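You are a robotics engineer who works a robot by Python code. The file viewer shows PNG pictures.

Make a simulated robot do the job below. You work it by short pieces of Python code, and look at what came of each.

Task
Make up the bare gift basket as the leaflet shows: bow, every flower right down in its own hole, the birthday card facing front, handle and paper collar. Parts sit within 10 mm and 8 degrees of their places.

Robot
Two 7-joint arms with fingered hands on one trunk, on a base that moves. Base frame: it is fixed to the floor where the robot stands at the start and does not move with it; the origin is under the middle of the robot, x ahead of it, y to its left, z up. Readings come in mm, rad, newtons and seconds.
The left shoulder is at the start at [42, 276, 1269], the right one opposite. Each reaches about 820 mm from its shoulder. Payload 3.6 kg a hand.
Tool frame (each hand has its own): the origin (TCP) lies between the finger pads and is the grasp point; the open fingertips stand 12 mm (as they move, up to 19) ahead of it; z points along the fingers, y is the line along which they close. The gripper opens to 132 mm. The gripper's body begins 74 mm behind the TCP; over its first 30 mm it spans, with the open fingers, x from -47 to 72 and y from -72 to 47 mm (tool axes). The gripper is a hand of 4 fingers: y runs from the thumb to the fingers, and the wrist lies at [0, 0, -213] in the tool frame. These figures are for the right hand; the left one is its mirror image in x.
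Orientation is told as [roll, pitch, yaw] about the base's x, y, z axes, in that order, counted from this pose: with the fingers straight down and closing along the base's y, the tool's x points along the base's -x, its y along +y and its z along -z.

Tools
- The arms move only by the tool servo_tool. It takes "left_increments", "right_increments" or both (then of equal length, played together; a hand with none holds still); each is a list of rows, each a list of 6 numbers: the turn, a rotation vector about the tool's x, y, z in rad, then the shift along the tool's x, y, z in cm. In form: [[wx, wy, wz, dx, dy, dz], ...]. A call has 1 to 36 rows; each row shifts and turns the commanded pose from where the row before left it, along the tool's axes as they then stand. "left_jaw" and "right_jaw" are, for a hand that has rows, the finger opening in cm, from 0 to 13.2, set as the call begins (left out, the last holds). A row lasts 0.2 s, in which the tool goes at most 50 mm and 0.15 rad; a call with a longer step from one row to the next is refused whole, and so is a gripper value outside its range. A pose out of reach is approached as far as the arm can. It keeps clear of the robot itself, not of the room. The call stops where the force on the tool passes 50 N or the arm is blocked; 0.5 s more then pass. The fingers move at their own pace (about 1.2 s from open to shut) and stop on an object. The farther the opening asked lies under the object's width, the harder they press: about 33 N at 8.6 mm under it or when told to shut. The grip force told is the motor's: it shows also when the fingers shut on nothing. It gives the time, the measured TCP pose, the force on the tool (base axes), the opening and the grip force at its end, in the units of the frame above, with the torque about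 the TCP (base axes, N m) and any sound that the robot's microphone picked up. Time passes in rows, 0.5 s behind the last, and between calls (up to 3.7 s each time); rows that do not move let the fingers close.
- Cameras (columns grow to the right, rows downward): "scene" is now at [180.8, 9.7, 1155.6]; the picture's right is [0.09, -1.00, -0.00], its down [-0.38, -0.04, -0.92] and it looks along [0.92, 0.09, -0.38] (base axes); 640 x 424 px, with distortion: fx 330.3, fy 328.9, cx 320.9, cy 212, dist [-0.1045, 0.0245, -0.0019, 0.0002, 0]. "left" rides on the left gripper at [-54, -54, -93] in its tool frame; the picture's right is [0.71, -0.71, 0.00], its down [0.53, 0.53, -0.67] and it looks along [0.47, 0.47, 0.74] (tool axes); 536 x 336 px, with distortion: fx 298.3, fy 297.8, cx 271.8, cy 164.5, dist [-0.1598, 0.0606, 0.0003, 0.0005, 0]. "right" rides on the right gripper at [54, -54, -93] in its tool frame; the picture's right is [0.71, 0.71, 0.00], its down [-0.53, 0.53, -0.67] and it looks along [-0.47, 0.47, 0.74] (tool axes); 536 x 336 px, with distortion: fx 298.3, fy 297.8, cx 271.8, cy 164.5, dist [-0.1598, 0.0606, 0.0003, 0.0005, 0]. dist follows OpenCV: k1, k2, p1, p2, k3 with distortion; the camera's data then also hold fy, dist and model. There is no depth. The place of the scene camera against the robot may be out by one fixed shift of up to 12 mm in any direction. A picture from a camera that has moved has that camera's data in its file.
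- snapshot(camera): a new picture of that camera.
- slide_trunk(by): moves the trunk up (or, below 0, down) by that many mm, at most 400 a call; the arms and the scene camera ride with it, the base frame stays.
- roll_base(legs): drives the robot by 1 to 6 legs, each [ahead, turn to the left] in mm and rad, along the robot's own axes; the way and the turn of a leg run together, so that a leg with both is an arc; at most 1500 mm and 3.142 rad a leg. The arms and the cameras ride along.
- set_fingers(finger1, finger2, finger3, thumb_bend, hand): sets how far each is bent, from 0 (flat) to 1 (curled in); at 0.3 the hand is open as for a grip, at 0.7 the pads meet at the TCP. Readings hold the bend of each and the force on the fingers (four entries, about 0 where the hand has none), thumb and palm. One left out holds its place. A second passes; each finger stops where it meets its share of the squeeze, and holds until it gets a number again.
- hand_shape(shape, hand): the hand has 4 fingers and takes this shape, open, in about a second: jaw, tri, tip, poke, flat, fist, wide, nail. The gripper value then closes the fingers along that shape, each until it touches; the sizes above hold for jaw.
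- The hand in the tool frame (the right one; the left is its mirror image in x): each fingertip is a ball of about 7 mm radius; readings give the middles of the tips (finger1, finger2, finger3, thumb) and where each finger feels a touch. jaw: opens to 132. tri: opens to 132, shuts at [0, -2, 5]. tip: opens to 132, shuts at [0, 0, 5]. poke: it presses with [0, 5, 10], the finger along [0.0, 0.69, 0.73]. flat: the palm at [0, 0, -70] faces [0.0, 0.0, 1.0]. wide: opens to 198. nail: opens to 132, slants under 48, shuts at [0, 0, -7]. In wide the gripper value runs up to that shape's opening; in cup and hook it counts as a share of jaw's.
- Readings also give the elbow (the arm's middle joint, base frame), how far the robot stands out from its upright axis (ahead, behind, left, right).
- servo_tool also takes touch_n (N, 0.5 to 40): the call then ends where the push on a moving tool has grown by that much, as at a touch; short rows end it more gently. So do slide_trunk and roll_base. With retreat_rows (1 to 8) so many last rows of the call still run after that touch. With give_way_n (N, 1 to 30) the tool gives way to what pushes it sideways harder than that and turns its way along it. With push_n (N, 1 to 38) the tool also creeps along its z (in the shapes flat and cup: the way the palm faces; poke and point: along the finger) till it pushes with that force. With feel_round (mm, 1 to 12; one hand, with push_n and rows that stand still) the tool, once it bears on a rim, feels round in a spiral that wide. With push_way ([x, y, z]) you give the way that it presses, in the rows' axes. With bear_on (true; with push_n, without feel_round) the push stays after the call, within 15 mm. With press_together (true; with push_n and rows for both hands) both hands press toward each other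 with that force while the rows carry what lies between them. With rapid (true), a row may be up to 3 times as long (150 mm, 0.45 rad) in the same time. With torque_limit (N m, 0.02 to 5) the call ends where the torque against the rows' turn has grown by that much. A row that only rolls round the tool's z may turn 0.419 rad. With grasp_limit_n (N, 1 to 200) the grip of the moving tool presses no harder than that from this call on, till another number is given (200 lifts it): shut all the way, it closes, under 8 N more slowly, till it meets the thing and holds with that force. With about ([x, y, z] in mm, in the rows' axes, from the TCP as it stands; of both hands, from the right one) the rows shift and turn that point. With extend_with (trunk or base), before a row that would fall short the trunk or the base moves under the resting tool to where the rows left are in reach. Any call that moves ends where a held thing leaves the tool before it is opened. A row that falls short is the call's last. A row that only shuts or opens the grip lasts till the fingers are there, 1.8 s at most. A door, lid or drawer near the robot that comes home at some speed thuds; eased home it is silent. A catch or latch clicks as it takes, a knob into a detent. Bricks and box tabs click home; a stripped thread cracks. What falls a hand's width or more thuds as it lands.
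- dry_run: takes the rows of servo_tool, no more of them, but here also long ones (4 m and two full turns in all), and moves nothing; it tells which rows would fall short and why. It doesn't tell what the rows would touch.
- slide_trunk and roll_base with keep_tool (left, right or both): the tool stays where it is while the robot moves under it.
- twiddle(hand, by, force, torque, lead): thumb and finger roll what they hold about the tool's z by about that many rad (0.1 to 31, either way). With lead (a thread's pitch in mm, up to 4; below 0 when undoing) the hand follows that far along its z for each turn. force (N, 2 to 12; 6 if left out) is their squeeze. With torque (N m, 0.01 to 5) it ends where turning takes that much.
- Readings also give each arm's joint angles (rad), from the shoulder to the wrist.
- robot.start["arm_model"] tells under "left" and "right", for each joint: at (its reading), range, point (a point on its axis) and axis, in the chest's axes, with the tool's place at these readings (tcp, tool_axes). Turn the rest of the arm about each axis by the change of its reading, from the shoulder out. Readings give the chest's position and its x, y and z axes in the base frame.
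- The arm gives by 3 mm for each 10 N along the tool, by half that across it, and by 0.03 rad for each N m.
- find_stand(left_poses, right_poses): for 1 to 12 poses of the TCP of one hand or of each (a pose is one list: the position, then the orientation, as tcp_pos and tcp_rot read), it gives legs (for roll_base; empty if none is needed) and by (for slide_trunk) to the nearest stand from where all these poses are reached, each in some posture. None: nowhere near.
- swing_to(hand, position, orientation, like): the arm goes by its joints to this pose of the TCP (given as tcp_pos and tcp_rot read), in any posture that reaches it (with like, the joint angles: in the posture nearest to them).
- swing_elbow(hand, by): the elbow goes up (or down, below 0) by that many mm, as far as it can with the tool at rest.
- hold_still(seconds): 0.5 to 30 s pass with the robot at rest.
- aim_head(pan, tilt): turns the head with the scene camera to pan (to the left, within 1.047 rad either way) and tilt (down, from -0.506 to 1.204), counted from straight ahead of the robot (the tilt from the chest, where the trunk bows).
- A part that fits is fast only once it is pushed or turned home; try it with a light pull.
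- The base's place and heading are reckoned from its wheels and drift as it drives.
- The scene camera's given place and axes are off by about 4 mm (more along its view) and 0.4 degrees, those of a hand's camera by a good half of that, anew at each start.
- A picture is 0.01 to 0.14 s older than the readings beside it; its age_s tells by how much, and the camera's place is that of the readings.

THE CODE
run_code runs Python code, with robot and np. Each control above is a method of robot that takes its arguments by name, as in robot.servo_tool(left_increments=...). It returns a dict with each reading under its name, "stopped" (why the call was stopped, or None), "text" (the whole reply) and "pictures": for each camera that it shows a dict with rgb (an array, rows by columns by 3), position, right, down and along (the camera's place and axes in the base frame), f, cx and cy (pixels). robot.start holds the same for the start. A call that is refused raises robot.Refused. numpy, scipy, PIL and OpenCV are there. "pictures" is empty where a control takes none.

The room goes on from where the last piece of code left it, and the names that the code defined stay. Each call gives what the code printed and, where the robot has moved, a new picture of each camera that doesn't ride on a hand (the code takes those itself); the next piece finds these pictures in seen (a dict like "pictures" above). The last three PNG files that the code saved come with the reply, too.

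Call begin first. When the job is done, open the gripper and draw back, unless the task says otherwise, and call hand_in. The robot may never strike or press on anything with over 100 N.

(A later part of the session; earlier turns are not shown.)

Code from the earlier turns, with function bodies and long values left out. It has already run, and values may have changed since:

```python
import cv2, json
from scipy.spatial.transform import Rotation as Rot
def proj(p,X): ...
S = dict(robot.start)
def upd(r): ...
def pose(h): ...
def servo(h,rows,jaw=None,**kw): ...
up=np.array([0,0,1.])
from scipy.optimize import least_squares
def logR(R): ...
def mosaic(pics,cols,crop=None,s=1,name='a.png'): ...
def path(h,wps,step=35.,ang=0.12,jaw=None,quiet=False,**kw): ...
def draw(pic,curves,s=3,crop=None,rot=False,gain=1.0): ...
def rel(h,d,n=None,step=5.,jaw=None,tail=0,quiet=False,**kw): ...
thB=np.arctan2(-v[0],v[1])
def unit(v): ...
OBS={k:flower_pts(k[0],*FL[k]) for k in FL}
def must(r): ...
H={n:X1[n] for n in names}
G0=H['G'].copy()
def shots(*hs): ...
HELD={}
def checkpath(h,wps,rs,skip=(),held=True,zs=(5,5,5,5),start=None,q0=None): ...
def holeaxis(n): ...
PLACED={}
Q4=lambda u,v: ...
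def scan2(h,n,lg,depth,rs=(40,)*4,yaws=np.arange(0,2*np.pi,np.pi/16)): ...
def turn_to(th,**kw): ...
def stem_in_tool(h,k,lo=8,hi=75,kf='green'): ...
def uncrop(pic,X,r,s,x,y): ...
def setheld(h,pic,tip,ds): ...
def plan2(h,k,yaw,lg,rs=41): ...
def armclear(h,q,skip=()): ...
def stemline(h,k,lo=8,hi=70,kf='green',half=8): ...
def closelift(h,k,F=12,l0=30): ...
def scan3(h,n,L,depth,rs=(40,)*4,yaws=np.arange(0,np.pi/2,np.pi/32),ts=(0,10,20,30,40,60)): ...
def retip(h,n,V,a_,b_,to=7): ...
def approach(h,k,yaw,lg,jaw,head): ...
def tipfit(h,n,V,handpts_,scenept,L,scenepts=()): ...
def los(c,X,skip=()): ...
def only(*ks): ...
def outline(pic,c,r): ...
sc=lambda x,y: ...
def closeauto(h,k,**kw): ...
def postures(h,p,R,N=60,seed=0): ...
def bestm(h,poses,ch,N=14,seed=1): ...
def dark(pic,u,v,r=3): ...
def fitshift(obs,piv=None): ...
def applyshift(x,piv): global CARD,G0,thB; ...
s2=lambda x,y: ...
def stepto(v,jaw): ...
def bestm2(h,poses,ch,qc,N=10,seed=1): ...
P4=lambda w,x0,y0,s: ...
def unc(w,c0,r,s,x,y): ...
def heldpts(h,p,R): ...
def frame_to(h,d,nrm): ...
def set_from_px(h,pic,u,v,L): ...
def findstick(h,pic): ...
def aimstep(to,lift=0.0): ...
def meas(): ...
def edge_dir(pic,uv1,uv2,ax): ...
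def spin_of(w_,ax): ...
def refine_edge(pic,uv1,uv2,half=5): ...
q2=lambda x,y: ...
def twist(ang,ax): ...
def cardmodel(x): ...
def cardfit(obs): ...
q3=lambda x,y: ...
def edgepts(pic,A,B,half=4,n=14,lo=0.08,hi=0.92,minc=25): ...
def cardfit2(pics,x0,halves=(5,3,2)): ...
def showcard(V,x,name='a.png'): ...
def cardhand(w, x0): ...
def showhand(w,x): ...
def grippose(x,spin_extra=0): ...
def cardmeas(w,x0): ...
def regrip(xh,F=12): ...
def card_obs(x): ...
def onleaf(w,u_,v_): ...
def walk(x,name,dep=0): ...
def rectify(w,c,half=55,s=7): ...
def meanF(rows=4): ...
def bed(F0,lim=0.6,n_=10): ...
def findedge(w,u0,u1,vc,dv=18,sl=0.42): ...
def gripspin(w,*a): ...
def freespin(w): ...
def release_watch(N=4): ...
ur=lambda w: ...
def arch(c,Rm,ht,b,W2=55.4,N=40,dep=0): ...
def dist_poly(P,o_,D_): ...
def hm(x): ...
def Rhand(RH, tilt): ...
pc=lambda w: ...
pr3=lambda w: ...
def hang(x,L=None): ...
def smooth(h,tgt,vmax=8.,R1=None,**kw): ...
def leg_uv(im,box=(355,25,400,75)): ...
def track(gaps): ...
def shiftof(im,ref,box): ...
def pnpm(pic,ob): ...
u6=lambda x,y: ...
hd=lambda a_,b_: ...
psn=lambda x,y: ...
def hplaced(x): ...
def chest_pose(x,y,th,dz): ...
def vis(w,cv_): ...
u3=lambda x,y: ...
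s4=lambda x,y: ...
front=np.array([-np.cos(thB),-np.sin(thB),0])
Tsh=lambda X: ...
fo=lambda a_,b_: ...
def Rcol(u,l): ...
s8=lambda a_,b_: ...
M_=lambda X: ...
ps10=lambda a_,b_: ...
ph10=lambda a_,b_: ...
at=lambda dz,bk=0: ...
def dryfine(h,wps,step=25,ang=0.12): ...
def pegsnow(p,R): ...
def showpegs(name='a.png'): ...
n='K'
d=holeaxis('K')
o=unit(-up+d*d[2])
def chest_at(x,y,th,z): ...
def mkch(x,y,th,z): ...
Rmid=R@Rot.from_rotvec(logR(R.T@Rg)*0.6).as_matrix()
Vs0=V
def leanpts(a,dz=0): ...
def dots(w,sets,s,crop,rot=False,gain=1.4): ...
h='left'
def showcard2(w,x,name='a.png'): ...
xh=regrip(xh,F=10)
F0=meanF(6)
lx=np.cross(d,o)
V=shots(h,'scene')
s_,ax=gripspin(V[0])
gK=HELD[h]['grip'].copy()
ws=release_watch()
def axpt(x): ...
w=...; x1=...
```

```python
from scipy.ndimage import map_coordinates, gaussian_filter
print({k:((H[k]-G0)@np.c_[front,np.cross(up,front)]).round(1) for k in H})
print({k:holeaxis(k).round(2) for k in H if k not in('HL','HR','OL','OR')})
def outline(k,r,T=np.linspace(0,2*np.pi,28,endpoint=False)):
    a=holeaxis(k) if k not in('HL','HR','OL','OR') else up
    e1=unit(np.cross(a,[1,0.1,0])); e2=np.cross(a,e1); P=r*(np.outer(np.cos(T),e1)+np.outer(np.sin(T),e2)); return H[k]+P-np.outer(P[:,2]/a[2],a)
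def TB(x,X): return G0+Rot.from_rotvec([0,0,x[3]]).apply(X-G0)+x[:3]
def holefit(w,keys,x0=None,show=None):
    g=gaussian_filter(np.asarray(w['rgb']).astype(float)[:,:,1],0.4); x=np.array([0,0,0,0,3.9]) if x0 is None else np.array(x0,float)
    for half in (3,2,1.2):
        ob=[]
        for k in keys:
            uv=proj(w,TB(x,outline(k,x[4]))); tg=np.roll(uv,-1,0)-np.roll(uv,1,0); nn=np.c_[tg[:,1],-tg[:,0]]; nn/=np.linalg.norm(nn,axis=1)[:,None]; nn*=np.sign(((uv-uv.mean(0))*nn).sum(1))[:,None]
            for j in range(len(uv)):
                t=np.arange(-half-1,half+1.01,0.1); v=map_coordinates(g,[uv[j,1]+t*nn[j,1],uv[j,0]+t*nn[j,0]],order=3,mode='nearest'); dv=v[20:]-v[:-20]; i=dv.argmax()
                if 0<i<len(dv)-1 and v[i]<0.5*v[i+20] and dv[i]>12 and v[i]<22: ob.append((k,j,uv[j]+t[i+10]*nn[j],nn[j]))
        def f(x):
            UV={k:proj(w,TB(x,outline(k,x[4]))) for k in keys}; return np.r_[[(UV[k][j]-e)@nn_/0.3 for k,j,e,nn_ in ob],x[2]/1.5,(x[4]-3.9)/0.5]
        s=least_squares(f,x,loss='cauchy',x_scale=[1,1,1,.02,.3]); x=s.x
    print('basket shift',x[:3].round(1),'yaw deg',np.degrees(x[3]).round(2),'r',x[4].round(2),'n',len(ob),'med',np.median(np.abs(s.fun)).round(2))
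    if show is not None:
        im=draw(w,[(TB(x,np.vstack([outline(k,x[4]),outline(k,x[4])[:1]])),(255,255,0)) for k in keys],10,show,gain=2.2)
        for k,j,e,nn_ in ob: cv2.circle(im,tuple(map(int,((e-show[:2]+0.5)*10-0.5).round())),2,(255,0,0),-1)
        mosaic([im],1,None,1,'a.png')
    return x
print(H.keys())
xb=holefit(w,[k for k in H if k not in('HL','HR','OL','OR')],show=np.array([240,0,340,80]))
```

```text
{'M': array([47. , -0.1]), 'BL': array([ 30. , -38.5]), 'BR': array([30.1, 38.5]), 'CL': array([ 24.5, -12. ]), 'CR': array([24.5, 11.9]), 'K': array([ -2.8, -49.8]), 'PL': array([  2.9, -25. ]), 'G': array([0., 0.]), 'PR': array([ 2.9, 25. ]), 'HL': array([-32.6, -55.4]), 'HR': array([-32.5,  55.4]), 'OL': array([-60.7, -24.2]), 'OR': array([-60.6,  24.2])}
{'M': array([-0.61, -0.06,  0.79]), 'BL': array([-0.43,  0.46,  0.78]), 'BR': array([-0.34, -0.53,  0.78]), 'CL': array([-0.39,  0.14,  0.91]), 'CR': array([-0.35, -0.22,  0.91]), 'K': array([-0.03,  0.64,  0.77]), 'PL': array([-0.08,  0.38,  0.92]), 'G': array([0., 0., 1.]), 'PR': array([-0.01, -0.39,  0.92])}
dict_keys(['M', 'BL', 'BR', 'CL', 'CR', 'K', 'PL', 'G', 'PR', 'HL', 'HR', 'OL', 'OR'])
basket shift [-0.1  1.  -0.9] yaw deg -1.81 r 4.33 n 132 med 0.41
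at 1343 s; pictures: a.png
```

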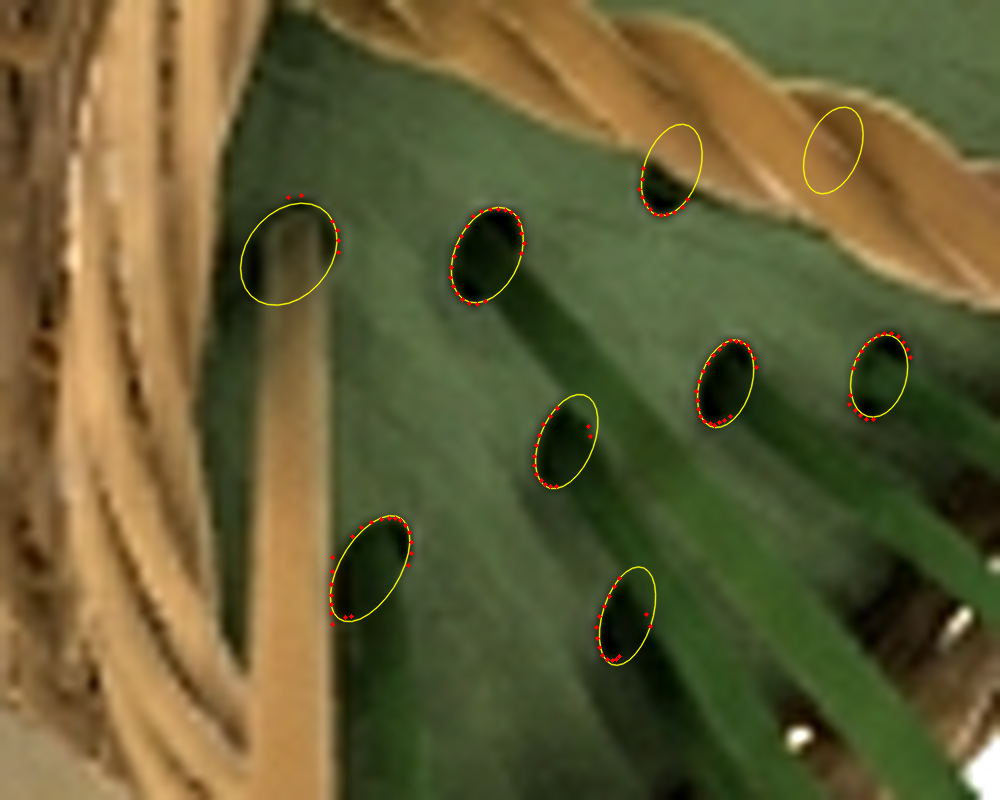

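```python
keys=[k for k in H if k not in('HL','HR','OL','OR')]
xs=[holefit(w_,keys,x0=xb) for w_ in [w,shots(h)[0],ws[-1][1],ws[-2][1],Vs0[0]]]
xm=np.mean(xs[:4],0); print(xm, np.degrees(xm[3]))
```

```text
basket shift [-0.   1.1 -0.7] yaw deg -1.83 r 4.33 n 131 med 0.36
basket shift [-0.   1.1 -0.7] yaw deg -1.83 r 4.34 n 132 med 0.35
basket shift [-0.2  0.7 -1. ] yaw deg -1.86 r 4.33 n 133 med 0.36
basket shift [-0.   1.2 -0.7] yaw deg -1.79 r 4.35 n 128 med 0.34
basket shift [ 0.4 -1.1 -1.4] yaw deg -2.19 r 4.31 n 121 med 0.32
[-0.066  1.042 -0.807 -0.032  4.337] -1.8276774051119937
at 1343 s; pictures: scene
```

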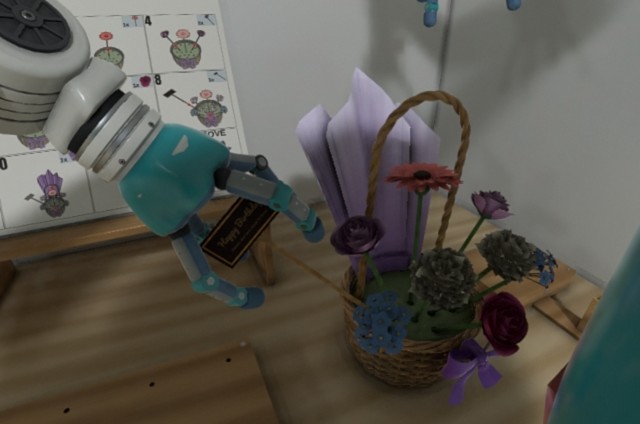

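```python
P_old=H[n]-d*22+cardmodel(x1)[0]*(22+228.3-x1[3])+x1[4:]
applyshift(xm[:4],G0.copy())
Q=Rot.from_rotvec([0,0,xm[3]]); front=Q.apply(front); back=-front; d=holeaxis('K'); o=unit(-up+d*d[2]); lx=np.cross(d,o); print(thB,front,d)
x2=x1.copy(); x2[2]+=np.radians(1.4); x2[1]+=np.radians(1.15); x2[4:]+=P_old-(H[n]-d*22+cardmodel(x2)[0]*(22+228.3-x2[3])+x2[4:])
w=shots(h)[0]; x2=cardhand(w,x2); print(axpt(x2),freespin(w))
def cardtotal(x):
    u_,nr,C=cardmodel(x); P=H[n]-d*22+u_*(22+228.3-x[3])+x[4:]; ax=unit(P-(H[n]-d*22)); nr=unit(nr-ax*(nr@ax)); f_=unit(front-d*(front@d))
    rv=np.degrees(logR(np.c_[d,f_,np.cross(d,f_)].T@np.c_[ax,nr,np.cross(ax,nr)])); return rv.round(1),np.linalg.norm(rv).round(1)
print('spin,droop,side / total',cardtotal(x2))
xh=regrip(x2,F=10)
s_,ax=gripspin(shots(h)[0]); print(ax,meanF(4))
```

```text
0.0653939308911249 [-0.998 -0.065  0.   ] [-0.006  0.639  0.769]
  hand: droop [ 3.  -0.7] spin 5.8 depth 46.3 off [ 4.  -0.2 -0.1] med res 0.41 n [18, 19, 16, 15]
[  6.38  10.68 181.51] [(5.8, 0.11), (5.6, 0.1)]
spin,droop,side / total (array([ 5.6,  2.8, -2.1]), np.float64(6.6))
  hand: droop [ 3.  -0.6] spin 5.7 depth 45.9 off [ 5.2 -0.1  0.2] med res 0.13 n [18, 19, 14, 15]
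  correct [ 1.1  0.9 -1.5]
[[-5.9, -0.4, 4.7], [-0.8, 8.4, 5.2], [7.7, -0.1, 6.2], [0.3, -4.9, 5.5]] [4.8, 6.8, 7.1, 0.0, 7.3, 0.0] [0.0, -0.5, -0.7]
  spin in grip [(7.3, 0.06), (7.7, 0.13)]
[0.002 0.682 0.732] [ 0.01 -1.42  0.12]
at 1352 s; pictures: scene
```

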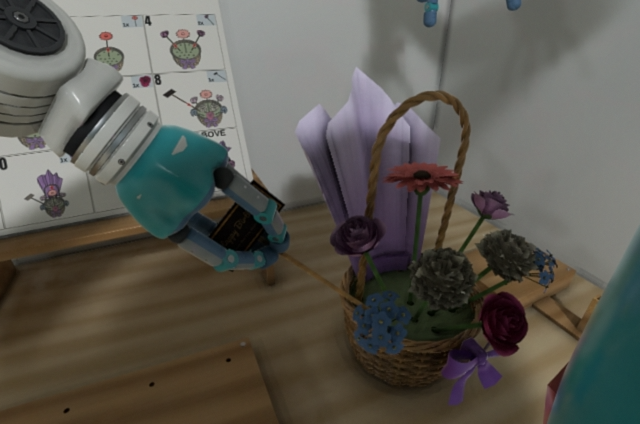

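```python
def setspin(tg,lift=3.0):
    global F0
    rel(h,-o*lift,step=1.5,tail=3)
    F0=meanF(6); print('F0',F0)
    for k_ in range(2):
        s_,ax=gripspin(shots(h)[0])
        if abs(np.degrees(s_)-tg)<0.5: break
        twist(np.radians(tg)-s_,ax); upd(robot.hold_still(seconds=0.5))
    for i in range(10):
        p,R=pose(h); servo(h,[[0,0,0,*map(float,R.T@(o*0.5)/10)]]+[[0]*6]*4); F=np.array(S[h+'_mean force'])-F0; print('   bed',i,(F@-o).round(2),(F@lx).round(2),(F@d).round(2),pose(h)[0])
        if F@-o>0.55: break
    s_,ax=gripspin(shots(h)[0]); print('bedded',np.degrees(s_).round(1),ax,pose(h)[0],meanF(5)-F0)
setspin(-2.0,3.5)
```

```text
left moved [ 1.2 -0.9  3.1] at [ 673.4  103.8 1003.5] F [0.0, -1.1, -0.6] ff [4.7, 8.0, 7.5, 0.0, 7.0, 0.0] w 0.1 g 7.0 stop None
F0 [ 0.    0.02 -0.03]
  spin in grip [(6.8, 0.14), (6.8, 0.26)]
left at [ 673.   102.8 1004.8] err [-0.3 -0.9  1.1] angerr 0.33 F [-0.4, 0.5, 0.9] w 0.1 stop None q [ 1.36 -0.09 -1.22  1.02 -1.3   1.04 -0.22]
  spin in grip [(-2.1, 0.13), (-2.8, 0.18)]
   bed 0 0.02 -0.2 0.16 [ 672.5  103.  1002.9]
   bed 1 -0.1 0.08 0.24 [ 672.5  102.8 1002.8]
   bed 2 0.11 0.08 0.01 [ 672.9  102.6 1003.1]
   bed 3 0.75 0.07 -0.09 [ 672.8  103.8 1002.4]
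  spin in grip [(-1.6, 0.19), (-1.8, 0.11)]
bedded -1.8 [0.006 0.674 0.739] [ 672.8  103.8 1002.4] [-0.04 -0.56  0.6 ]
at 1366 s; pictures: scene
```

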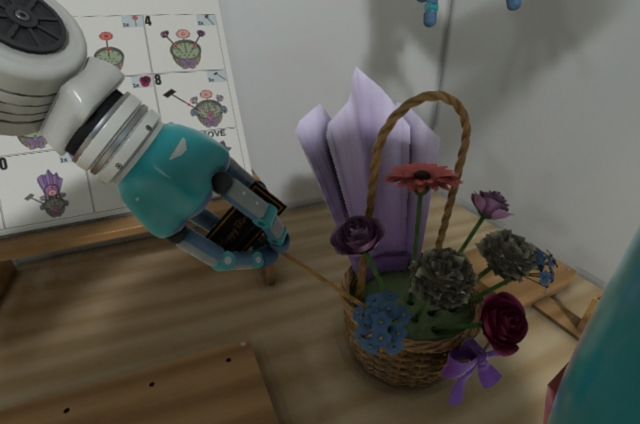

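```python
def letgo():
    global gK,ws,x2
    gK=HELD[h]['grip'].copy(); ws=release_watch(); HELD.pop(h)
    fs=min(freespin(ws[-1][1]),key=lambda t:t[1])[0]
    x2=x2.copy(); x2[2]=np.radians(fs); w=ws[-1][1]
    x2=cardhand(w,x2); print(axpt(x2),cardtotal(x2)); holefit(w,keys,x0=[0,0,-0.8,0,4.33])
    mosaic([showcard2(w,x2)],1,None,1,'b.png')
letgo()
```

```text
1367.0 [(0.5, 0.1), (0.3, 0.18)]
1367.8 [(0.5, 0.1), (0.5, 0.12)]
1370.3 [(0.5, 0.13), (0.3, 0.14)]
1372.1 [(0.5, 0.1), (0.3, 0.14)]
  hand: droop [ 2.7 -0.2] spin 0.5 depth 46.1 off [ 5.  -0.4  0.2] med res 0.32 n [17, 19, 16, 10]
[  5.6    9.33 181.92] (array([ 0.3,  2.5, -1.7]), np.float64(3.1))
basket shift [ 0.6 -1.2 -0.8] yaw deg -0.06 r 4.33 n 127 med 0.36
at 1373 s; pictures: scene, a.png, b.png
```

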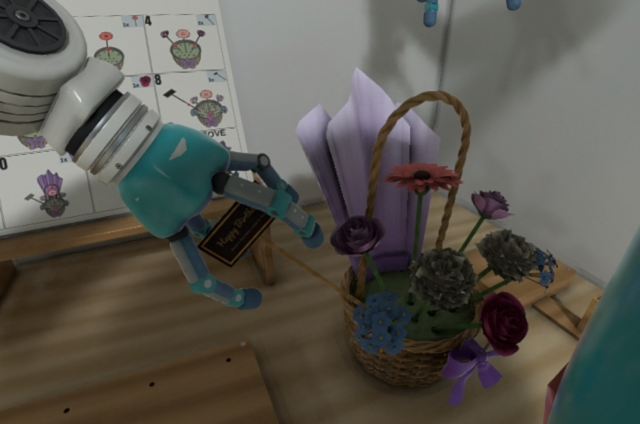

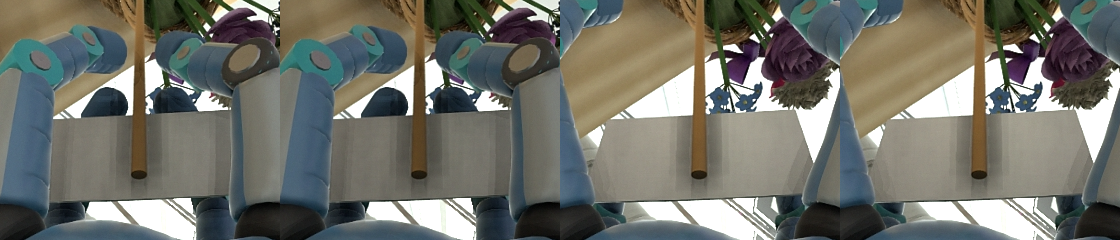

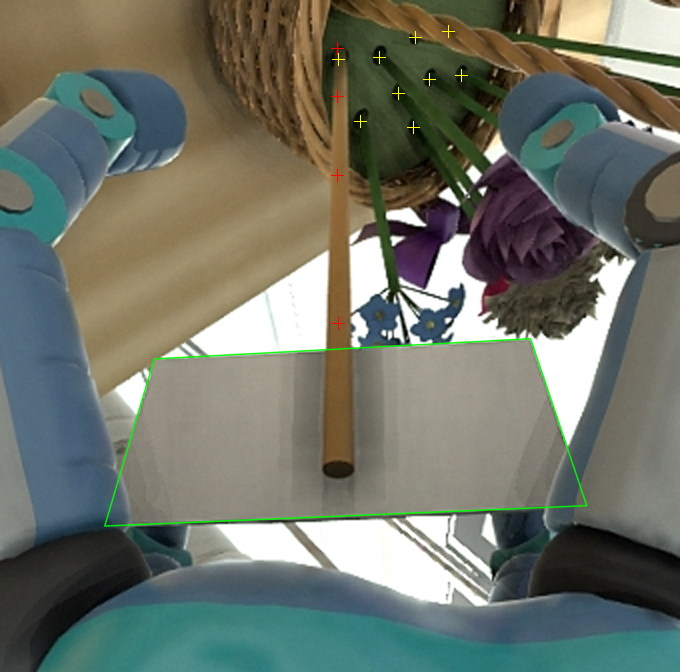

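```python
upd(robot.hold_still(seconds=20)); w=shots(h)[0]; print(freespin(w))
p,R=pose(h); u=cardmodel(x2)[0]
smooth(h,p+u*50,vmax=5,touch_n=2)
upd(robot.hold_still(seconds=0.6)); w=shots(h)[0]; x3=cardhand(w,x2); print(cardtotal(x3)); holefit(w,keys,x0=[0,0,-0.8,0,4.33]); im1=showcard2(w,x3)
smooth(h,p+u*130,vmax=10,touch_n=2)
upd(robot.hold_still(seconds=0.6)); w=shots(h)[0]; x3=cardhand(w,x3); print(cardtotal(x3)); holefit(w,keys,x0=[0,0,-0.8,0,4.33])
mosaic([im1,showcard2(w,x3)],2,None,1,'a.png')
```

```text
[(0.5, 0.1), (0.2, 0.13)]
left at [ 672.1  137.7 1040.6] [0.3, -0.2, 0.0]
  hand: droop [ 3.1 -0.1] spin 0.9 depth 45.8 off [ 5.8 -0.   2.7] med res 0.07 n [16, 20, 20, 16]
(array([ 0.8,  2.5, -1.8]), np.float64(3.2))
basket shift [1.  0.4 0.9] yaw deg -0.03 r 4.4 n 139 med 0.37
left at [ 672.2  190.9 1097. ] [-0.8, 0.1, -0.8]
  hand: droop [3.3 0.2] spin 1.0 depth 45.6 off [6.  0.2 3.9] med res 0.08 n [18, 20, 20, 20]
(array([ 0.8,  2.5, -1.6]), np.float64(3.1))
basket shift [0.6 0.7 1.5] yaw deg 0.05 r 4.35 n 101 med 0.48
at 1403 s; pictures: scene, a.png
```

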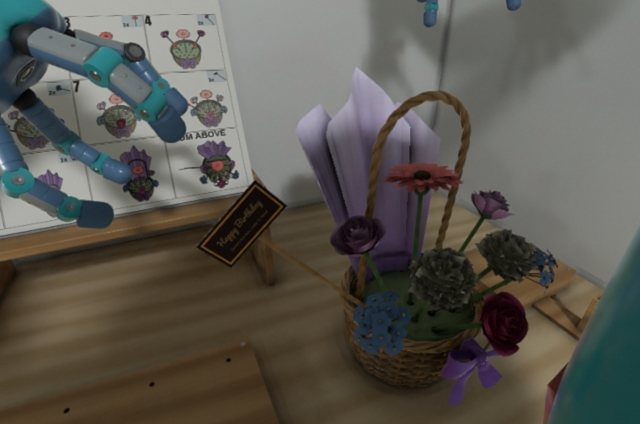

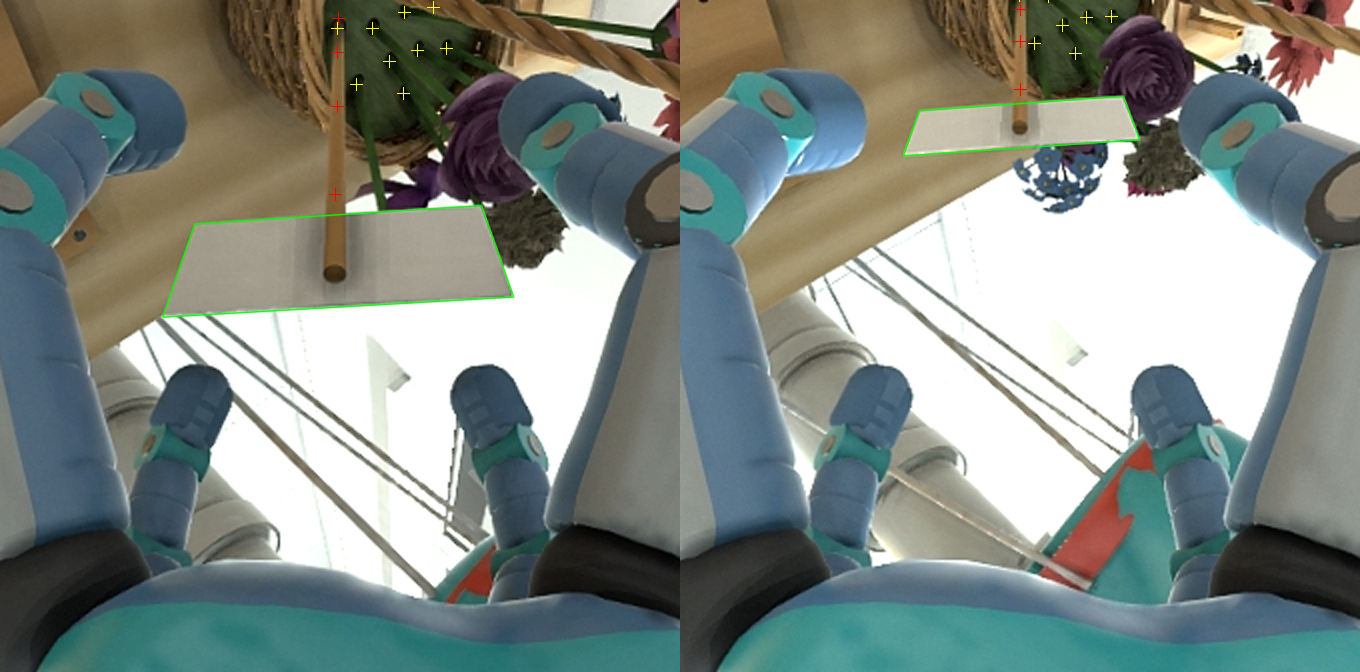

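```python
p,R=pose(h)
wv=[([560,380,1170],Rmid)]
checkpath(h,wv,(50,50,50,50),held=False)
if dryfine(h,wv): must(path(h,wv,step=20,ang=0.1))
upd(robot.aim_head(pan=-0.45,tilt=0.35)); upd(robot.hold_still(seconds=0.6))
A=shots('scene')[0]
upd(robot.aim_head(pan=-1.0,tilt=0.55)); upd(robot.hold_still(seconds=0.6))
B=shots('scene')[0]
mosaic([draw(A,[],3.5,(110,20,500,310),gain=1.3)],1,None,1,'a.png')
mosaic([draw(B,[],3.2,(140,30,560,400),gain=1.6)],1,None,1,'b.png')
```

```text
[ 560.  380. 1170.] (76.9, 'pK') ikerr 0.0 jm 0.57 q [ 1.51  0.79 -1.09  1.76 -1.11  1.44  0.27] wrist [ 561.  472. 1362.]
10 every row is in reach
left fingertips at the last pose, as now bent (base frame): [[583.0, 419.0, 1147.0], [517.0, 399.0, 1157.0], [540.0, 339.0, 1185.0], [605.0, 359.0, 1174.0]]
left at [ 562.6  380.4 1170.5] err [2.6 0.4 0.5] angerr 0.27 F [0.3, 0.9, -0.1] w 85.2 stop None q [ 1.52  0.78 -1.09  1.74 -1.11  1.45  0.26]
at 1410 s; pictures: scene, a.png, b.png
```

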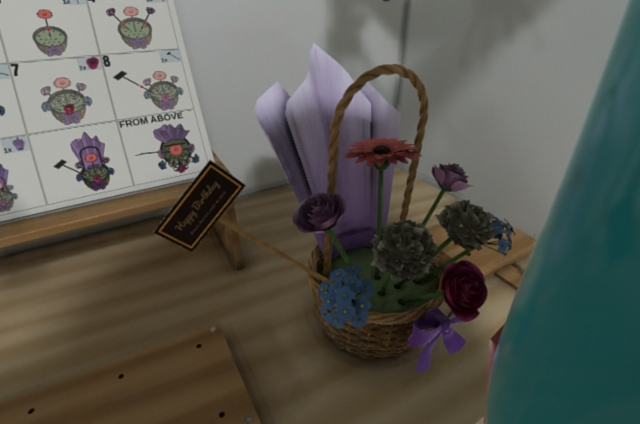

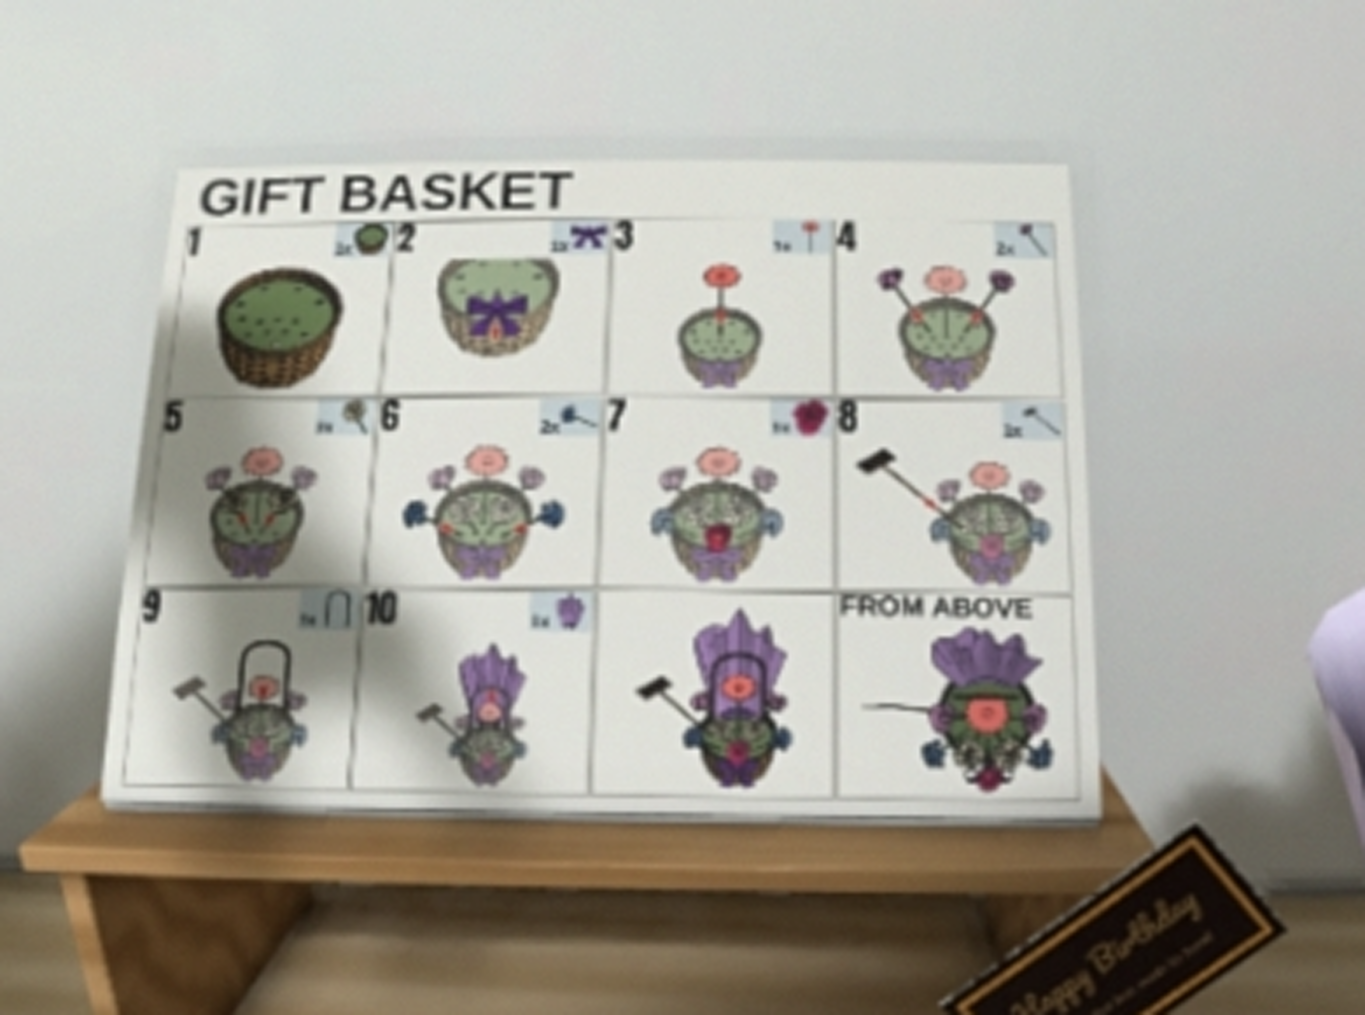

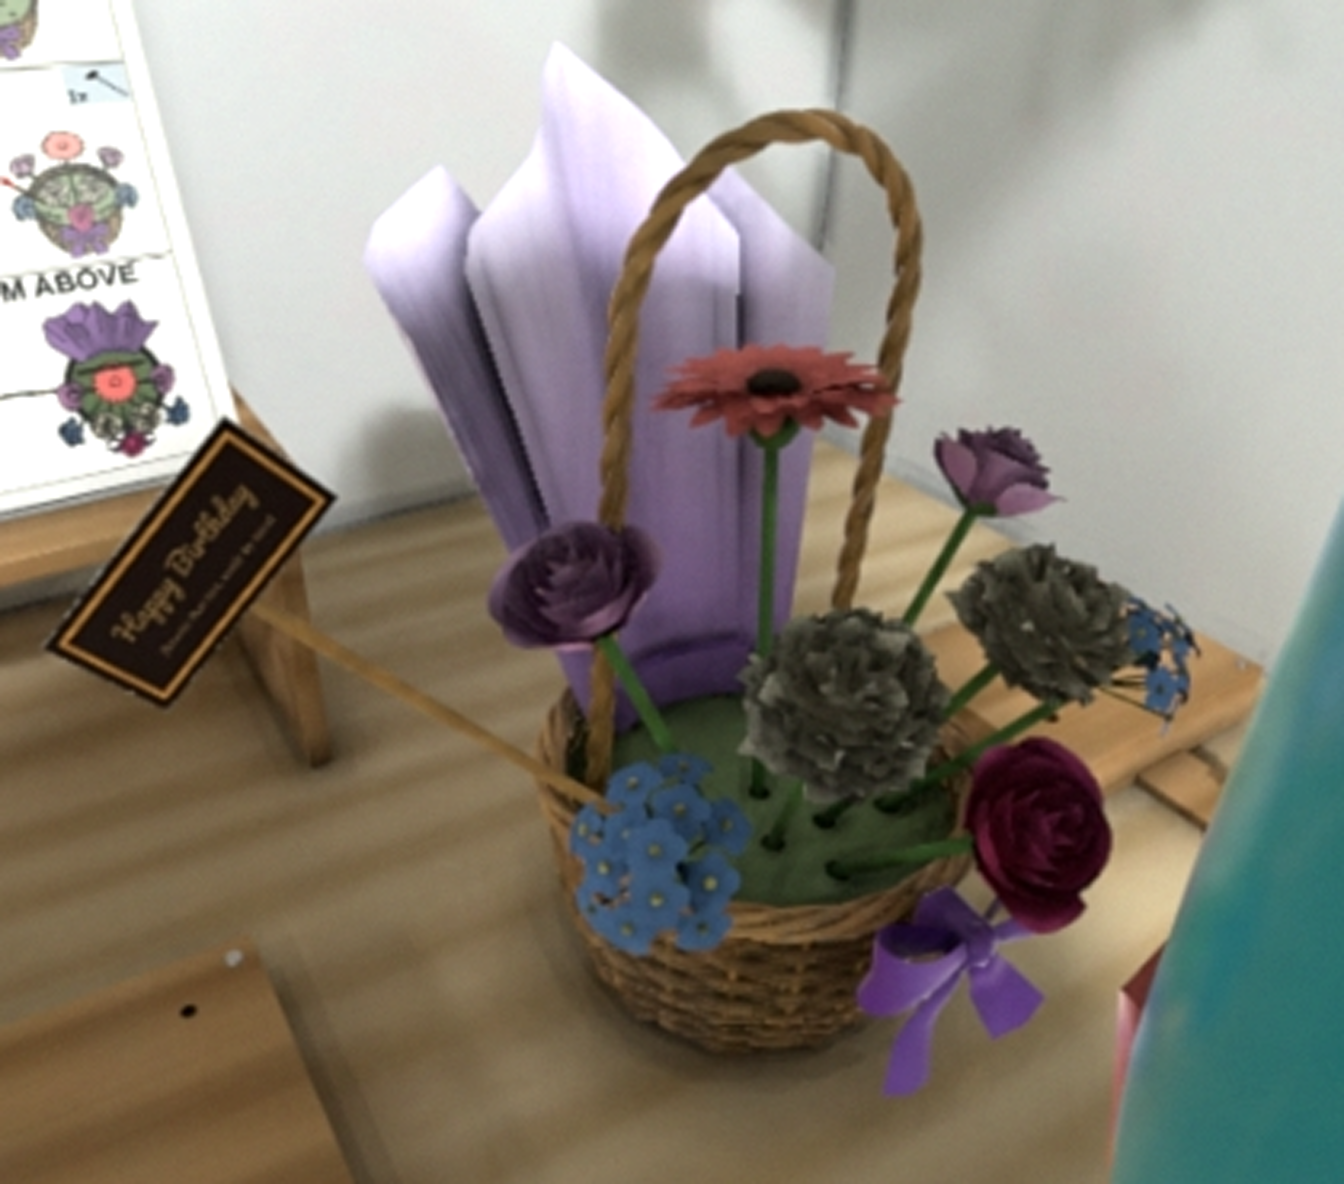

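```python
sets=[(OBS[k][:,:3],(255,255,0)) for k in ('pG','pPL','pPR','pCL','pCR','pBL','pBR','pM','pH','bow')]
Bf=B
xsb=holefit(B,['G','CL','CR','M','BR'],x0=[0,0,0,0,4.3])
mosaic([dots(B,[(TB(xsb,P),c) for P,c in sets],4,np.array([280,50,540,390]),gain=1.6)],1,None,1,'a.png')
r=upd(robot.slide_trunk(by=125)); print(r['stopped'],S['right_tcp_pos'],S['left_tcp_pos'],S['right_elbow'])
upd(robot.aim_head(pan=-1.0,tilt=0.7)); upd(robot.hold_still(seconds=1.0))
C_=shots('scene')[0]
mosaic([draw(C_,[],4,(150,50,500,380),gain=1.6)],1,None,1,'b.png')
```

```text
basket shift [-1.6  1.1  0.5] yaw deg 0.2 r 4.18 n 104 med 0.37
None [789.6, -171.4, 1338.6] [562.0, 382.4, 1295.4] [619.4, -329.1, 1497.4]
at 1415 s; pictures: scene, a.png, b.png
```

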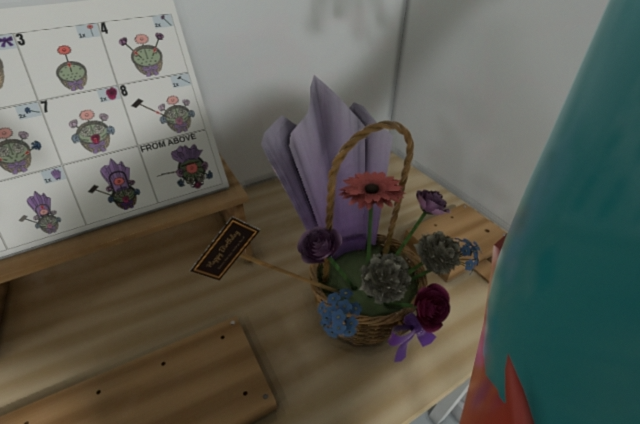

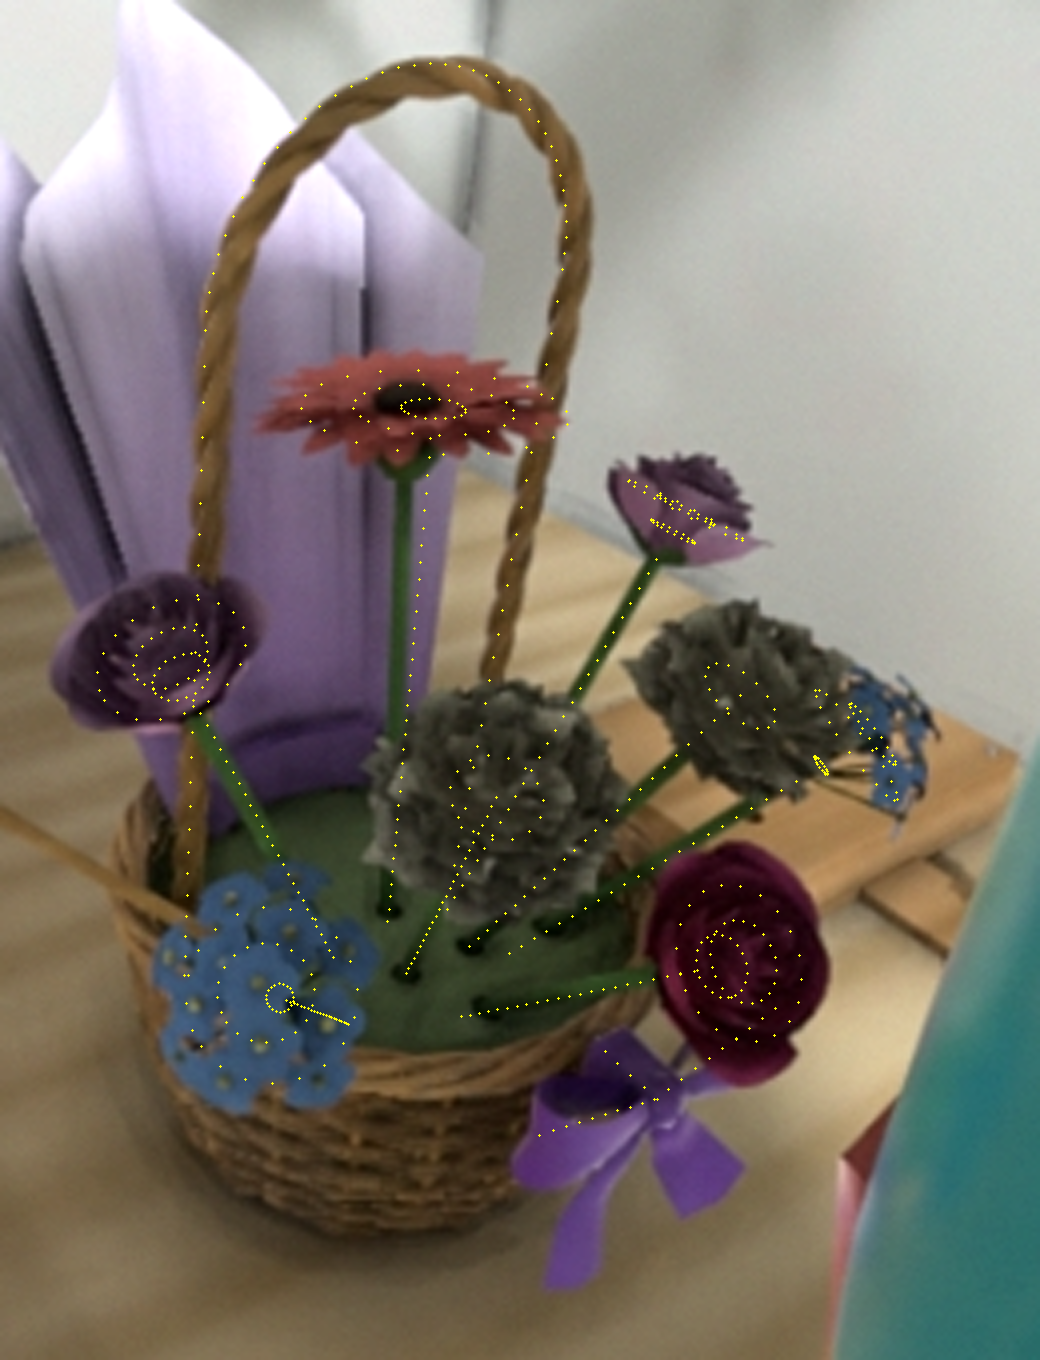

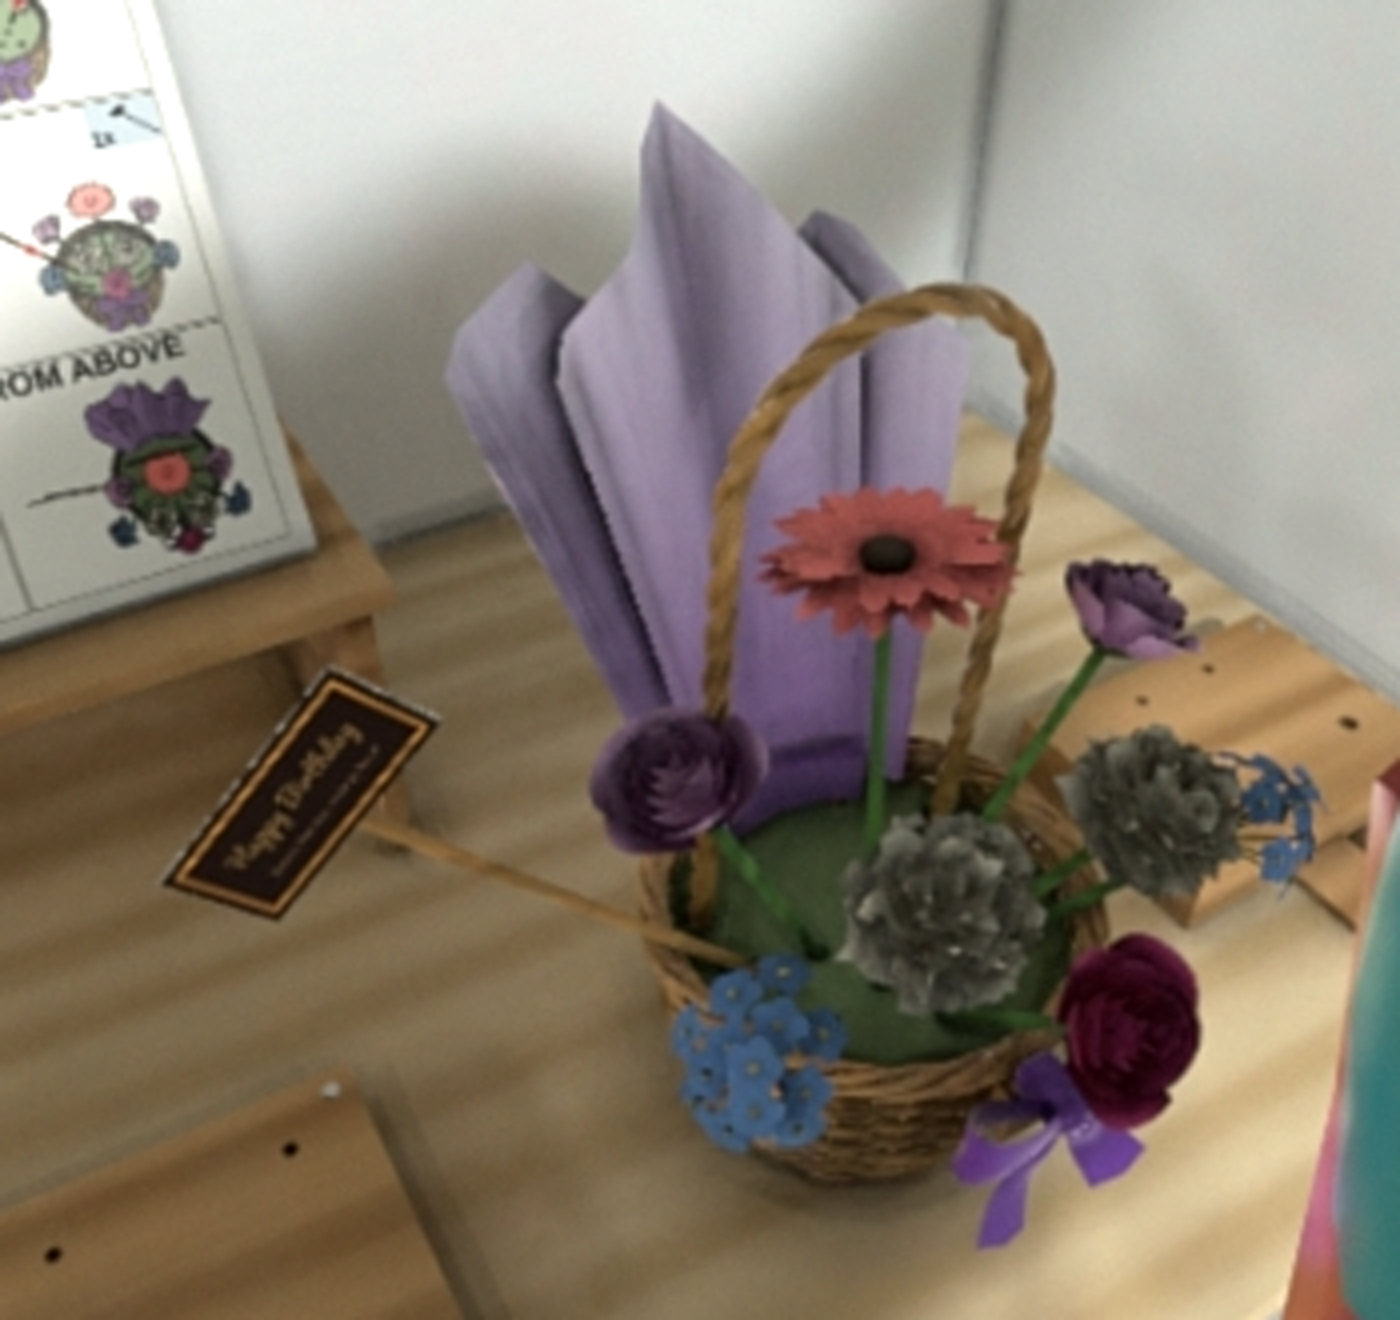

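```python
upd(robot.hold_still(seconds=25)); D_=shots('scene')[0]
for tag,w_ in (('before',C_),('after',D_)):
    x0=x3.copy(); x0[4:]=[3,0,1]
    xx=cardhand(w_,x0)
df=np.abs(cv2.GaussianBlur(np.asarray(D_['rgb']).astype(float),(0,0),1.2)-cv2.GaussianBlur(np.asarray(C_['rgb']).astype(float),(0,0),1.2)).max(2)
print('max diff card region',df[205:290,180:330].max().round(1),'basket',df[60:370,250:490].max().round(1))
u_,nr,Cc=cardmodel(xx); im=draw(D_,[(np.array([Cc[k_]+xx[4:] for k_ in ('BU','BD','TD','TU','BU')]),(0,255,0))],6,(180,205,280,295),gain=1.5)
mosaic([im],1,None,1,'a.png')
upd(robot.aim_head(pan=0.1,tilt=0.75)); upd(robot.hold_still(seconds=0.6)); E_=shots('scene')[0]
mosaic([draw(E_,[],1.6,(0,0,640,424),gain=1.3)],1,None,1,'b.png')
upd(robot.aim_head(pan=-1.0,tilt=0.7))
print(S['left_width'],S['right_width'],S['left_finger forces'],S['right_finger forces'],S['left_tcp_pos'],S['right_tcp_pos'])
```

```text
hand: droop [ 2.9 -0.1] spin 1.5 depth 42.2 off [0.1 0.2 0. ] med res 0.14 n [20, 6, 19, 19]
  hand: droop [ 3.  -0.2] spin 1.6 depth 42.4 off [0.2 0.2 0. ] med res 0.18 n [20, 6, 19, 19]
max diff card region 3.3 basket 5.1
85.2 131.6 [0.0, 0.0, 0.0, 0.0, 0.1, 0.1] [0.0, 0.1, 0.0, 0.0, 0.0, 0.0] [561.7, 380.9, 1296.1] [789.4, -171.8, 1339.3]
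at 1445 s; pictures: scene, a.png, b.png
```

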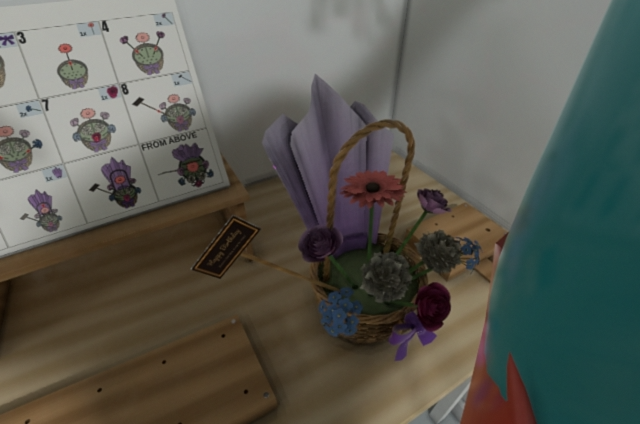

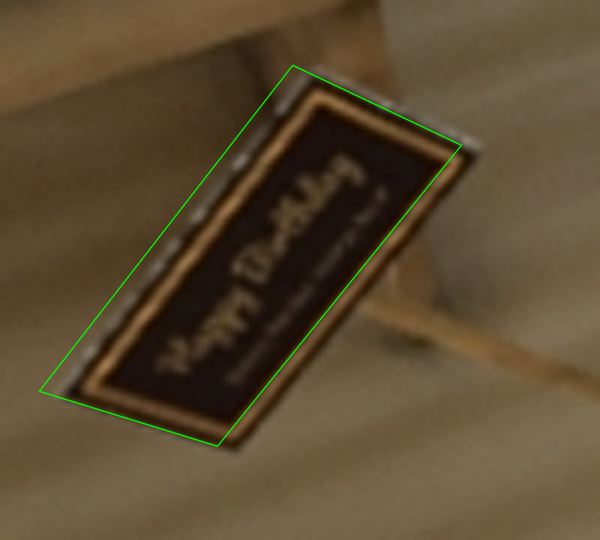

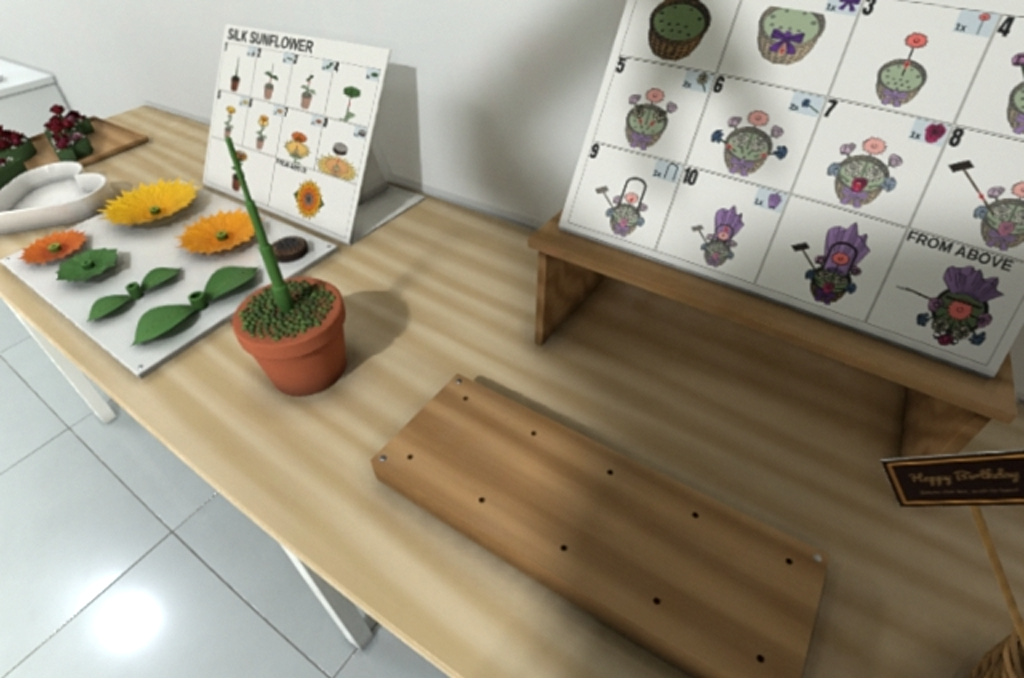

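Request:
hand_in()

```text
Handed in.
```

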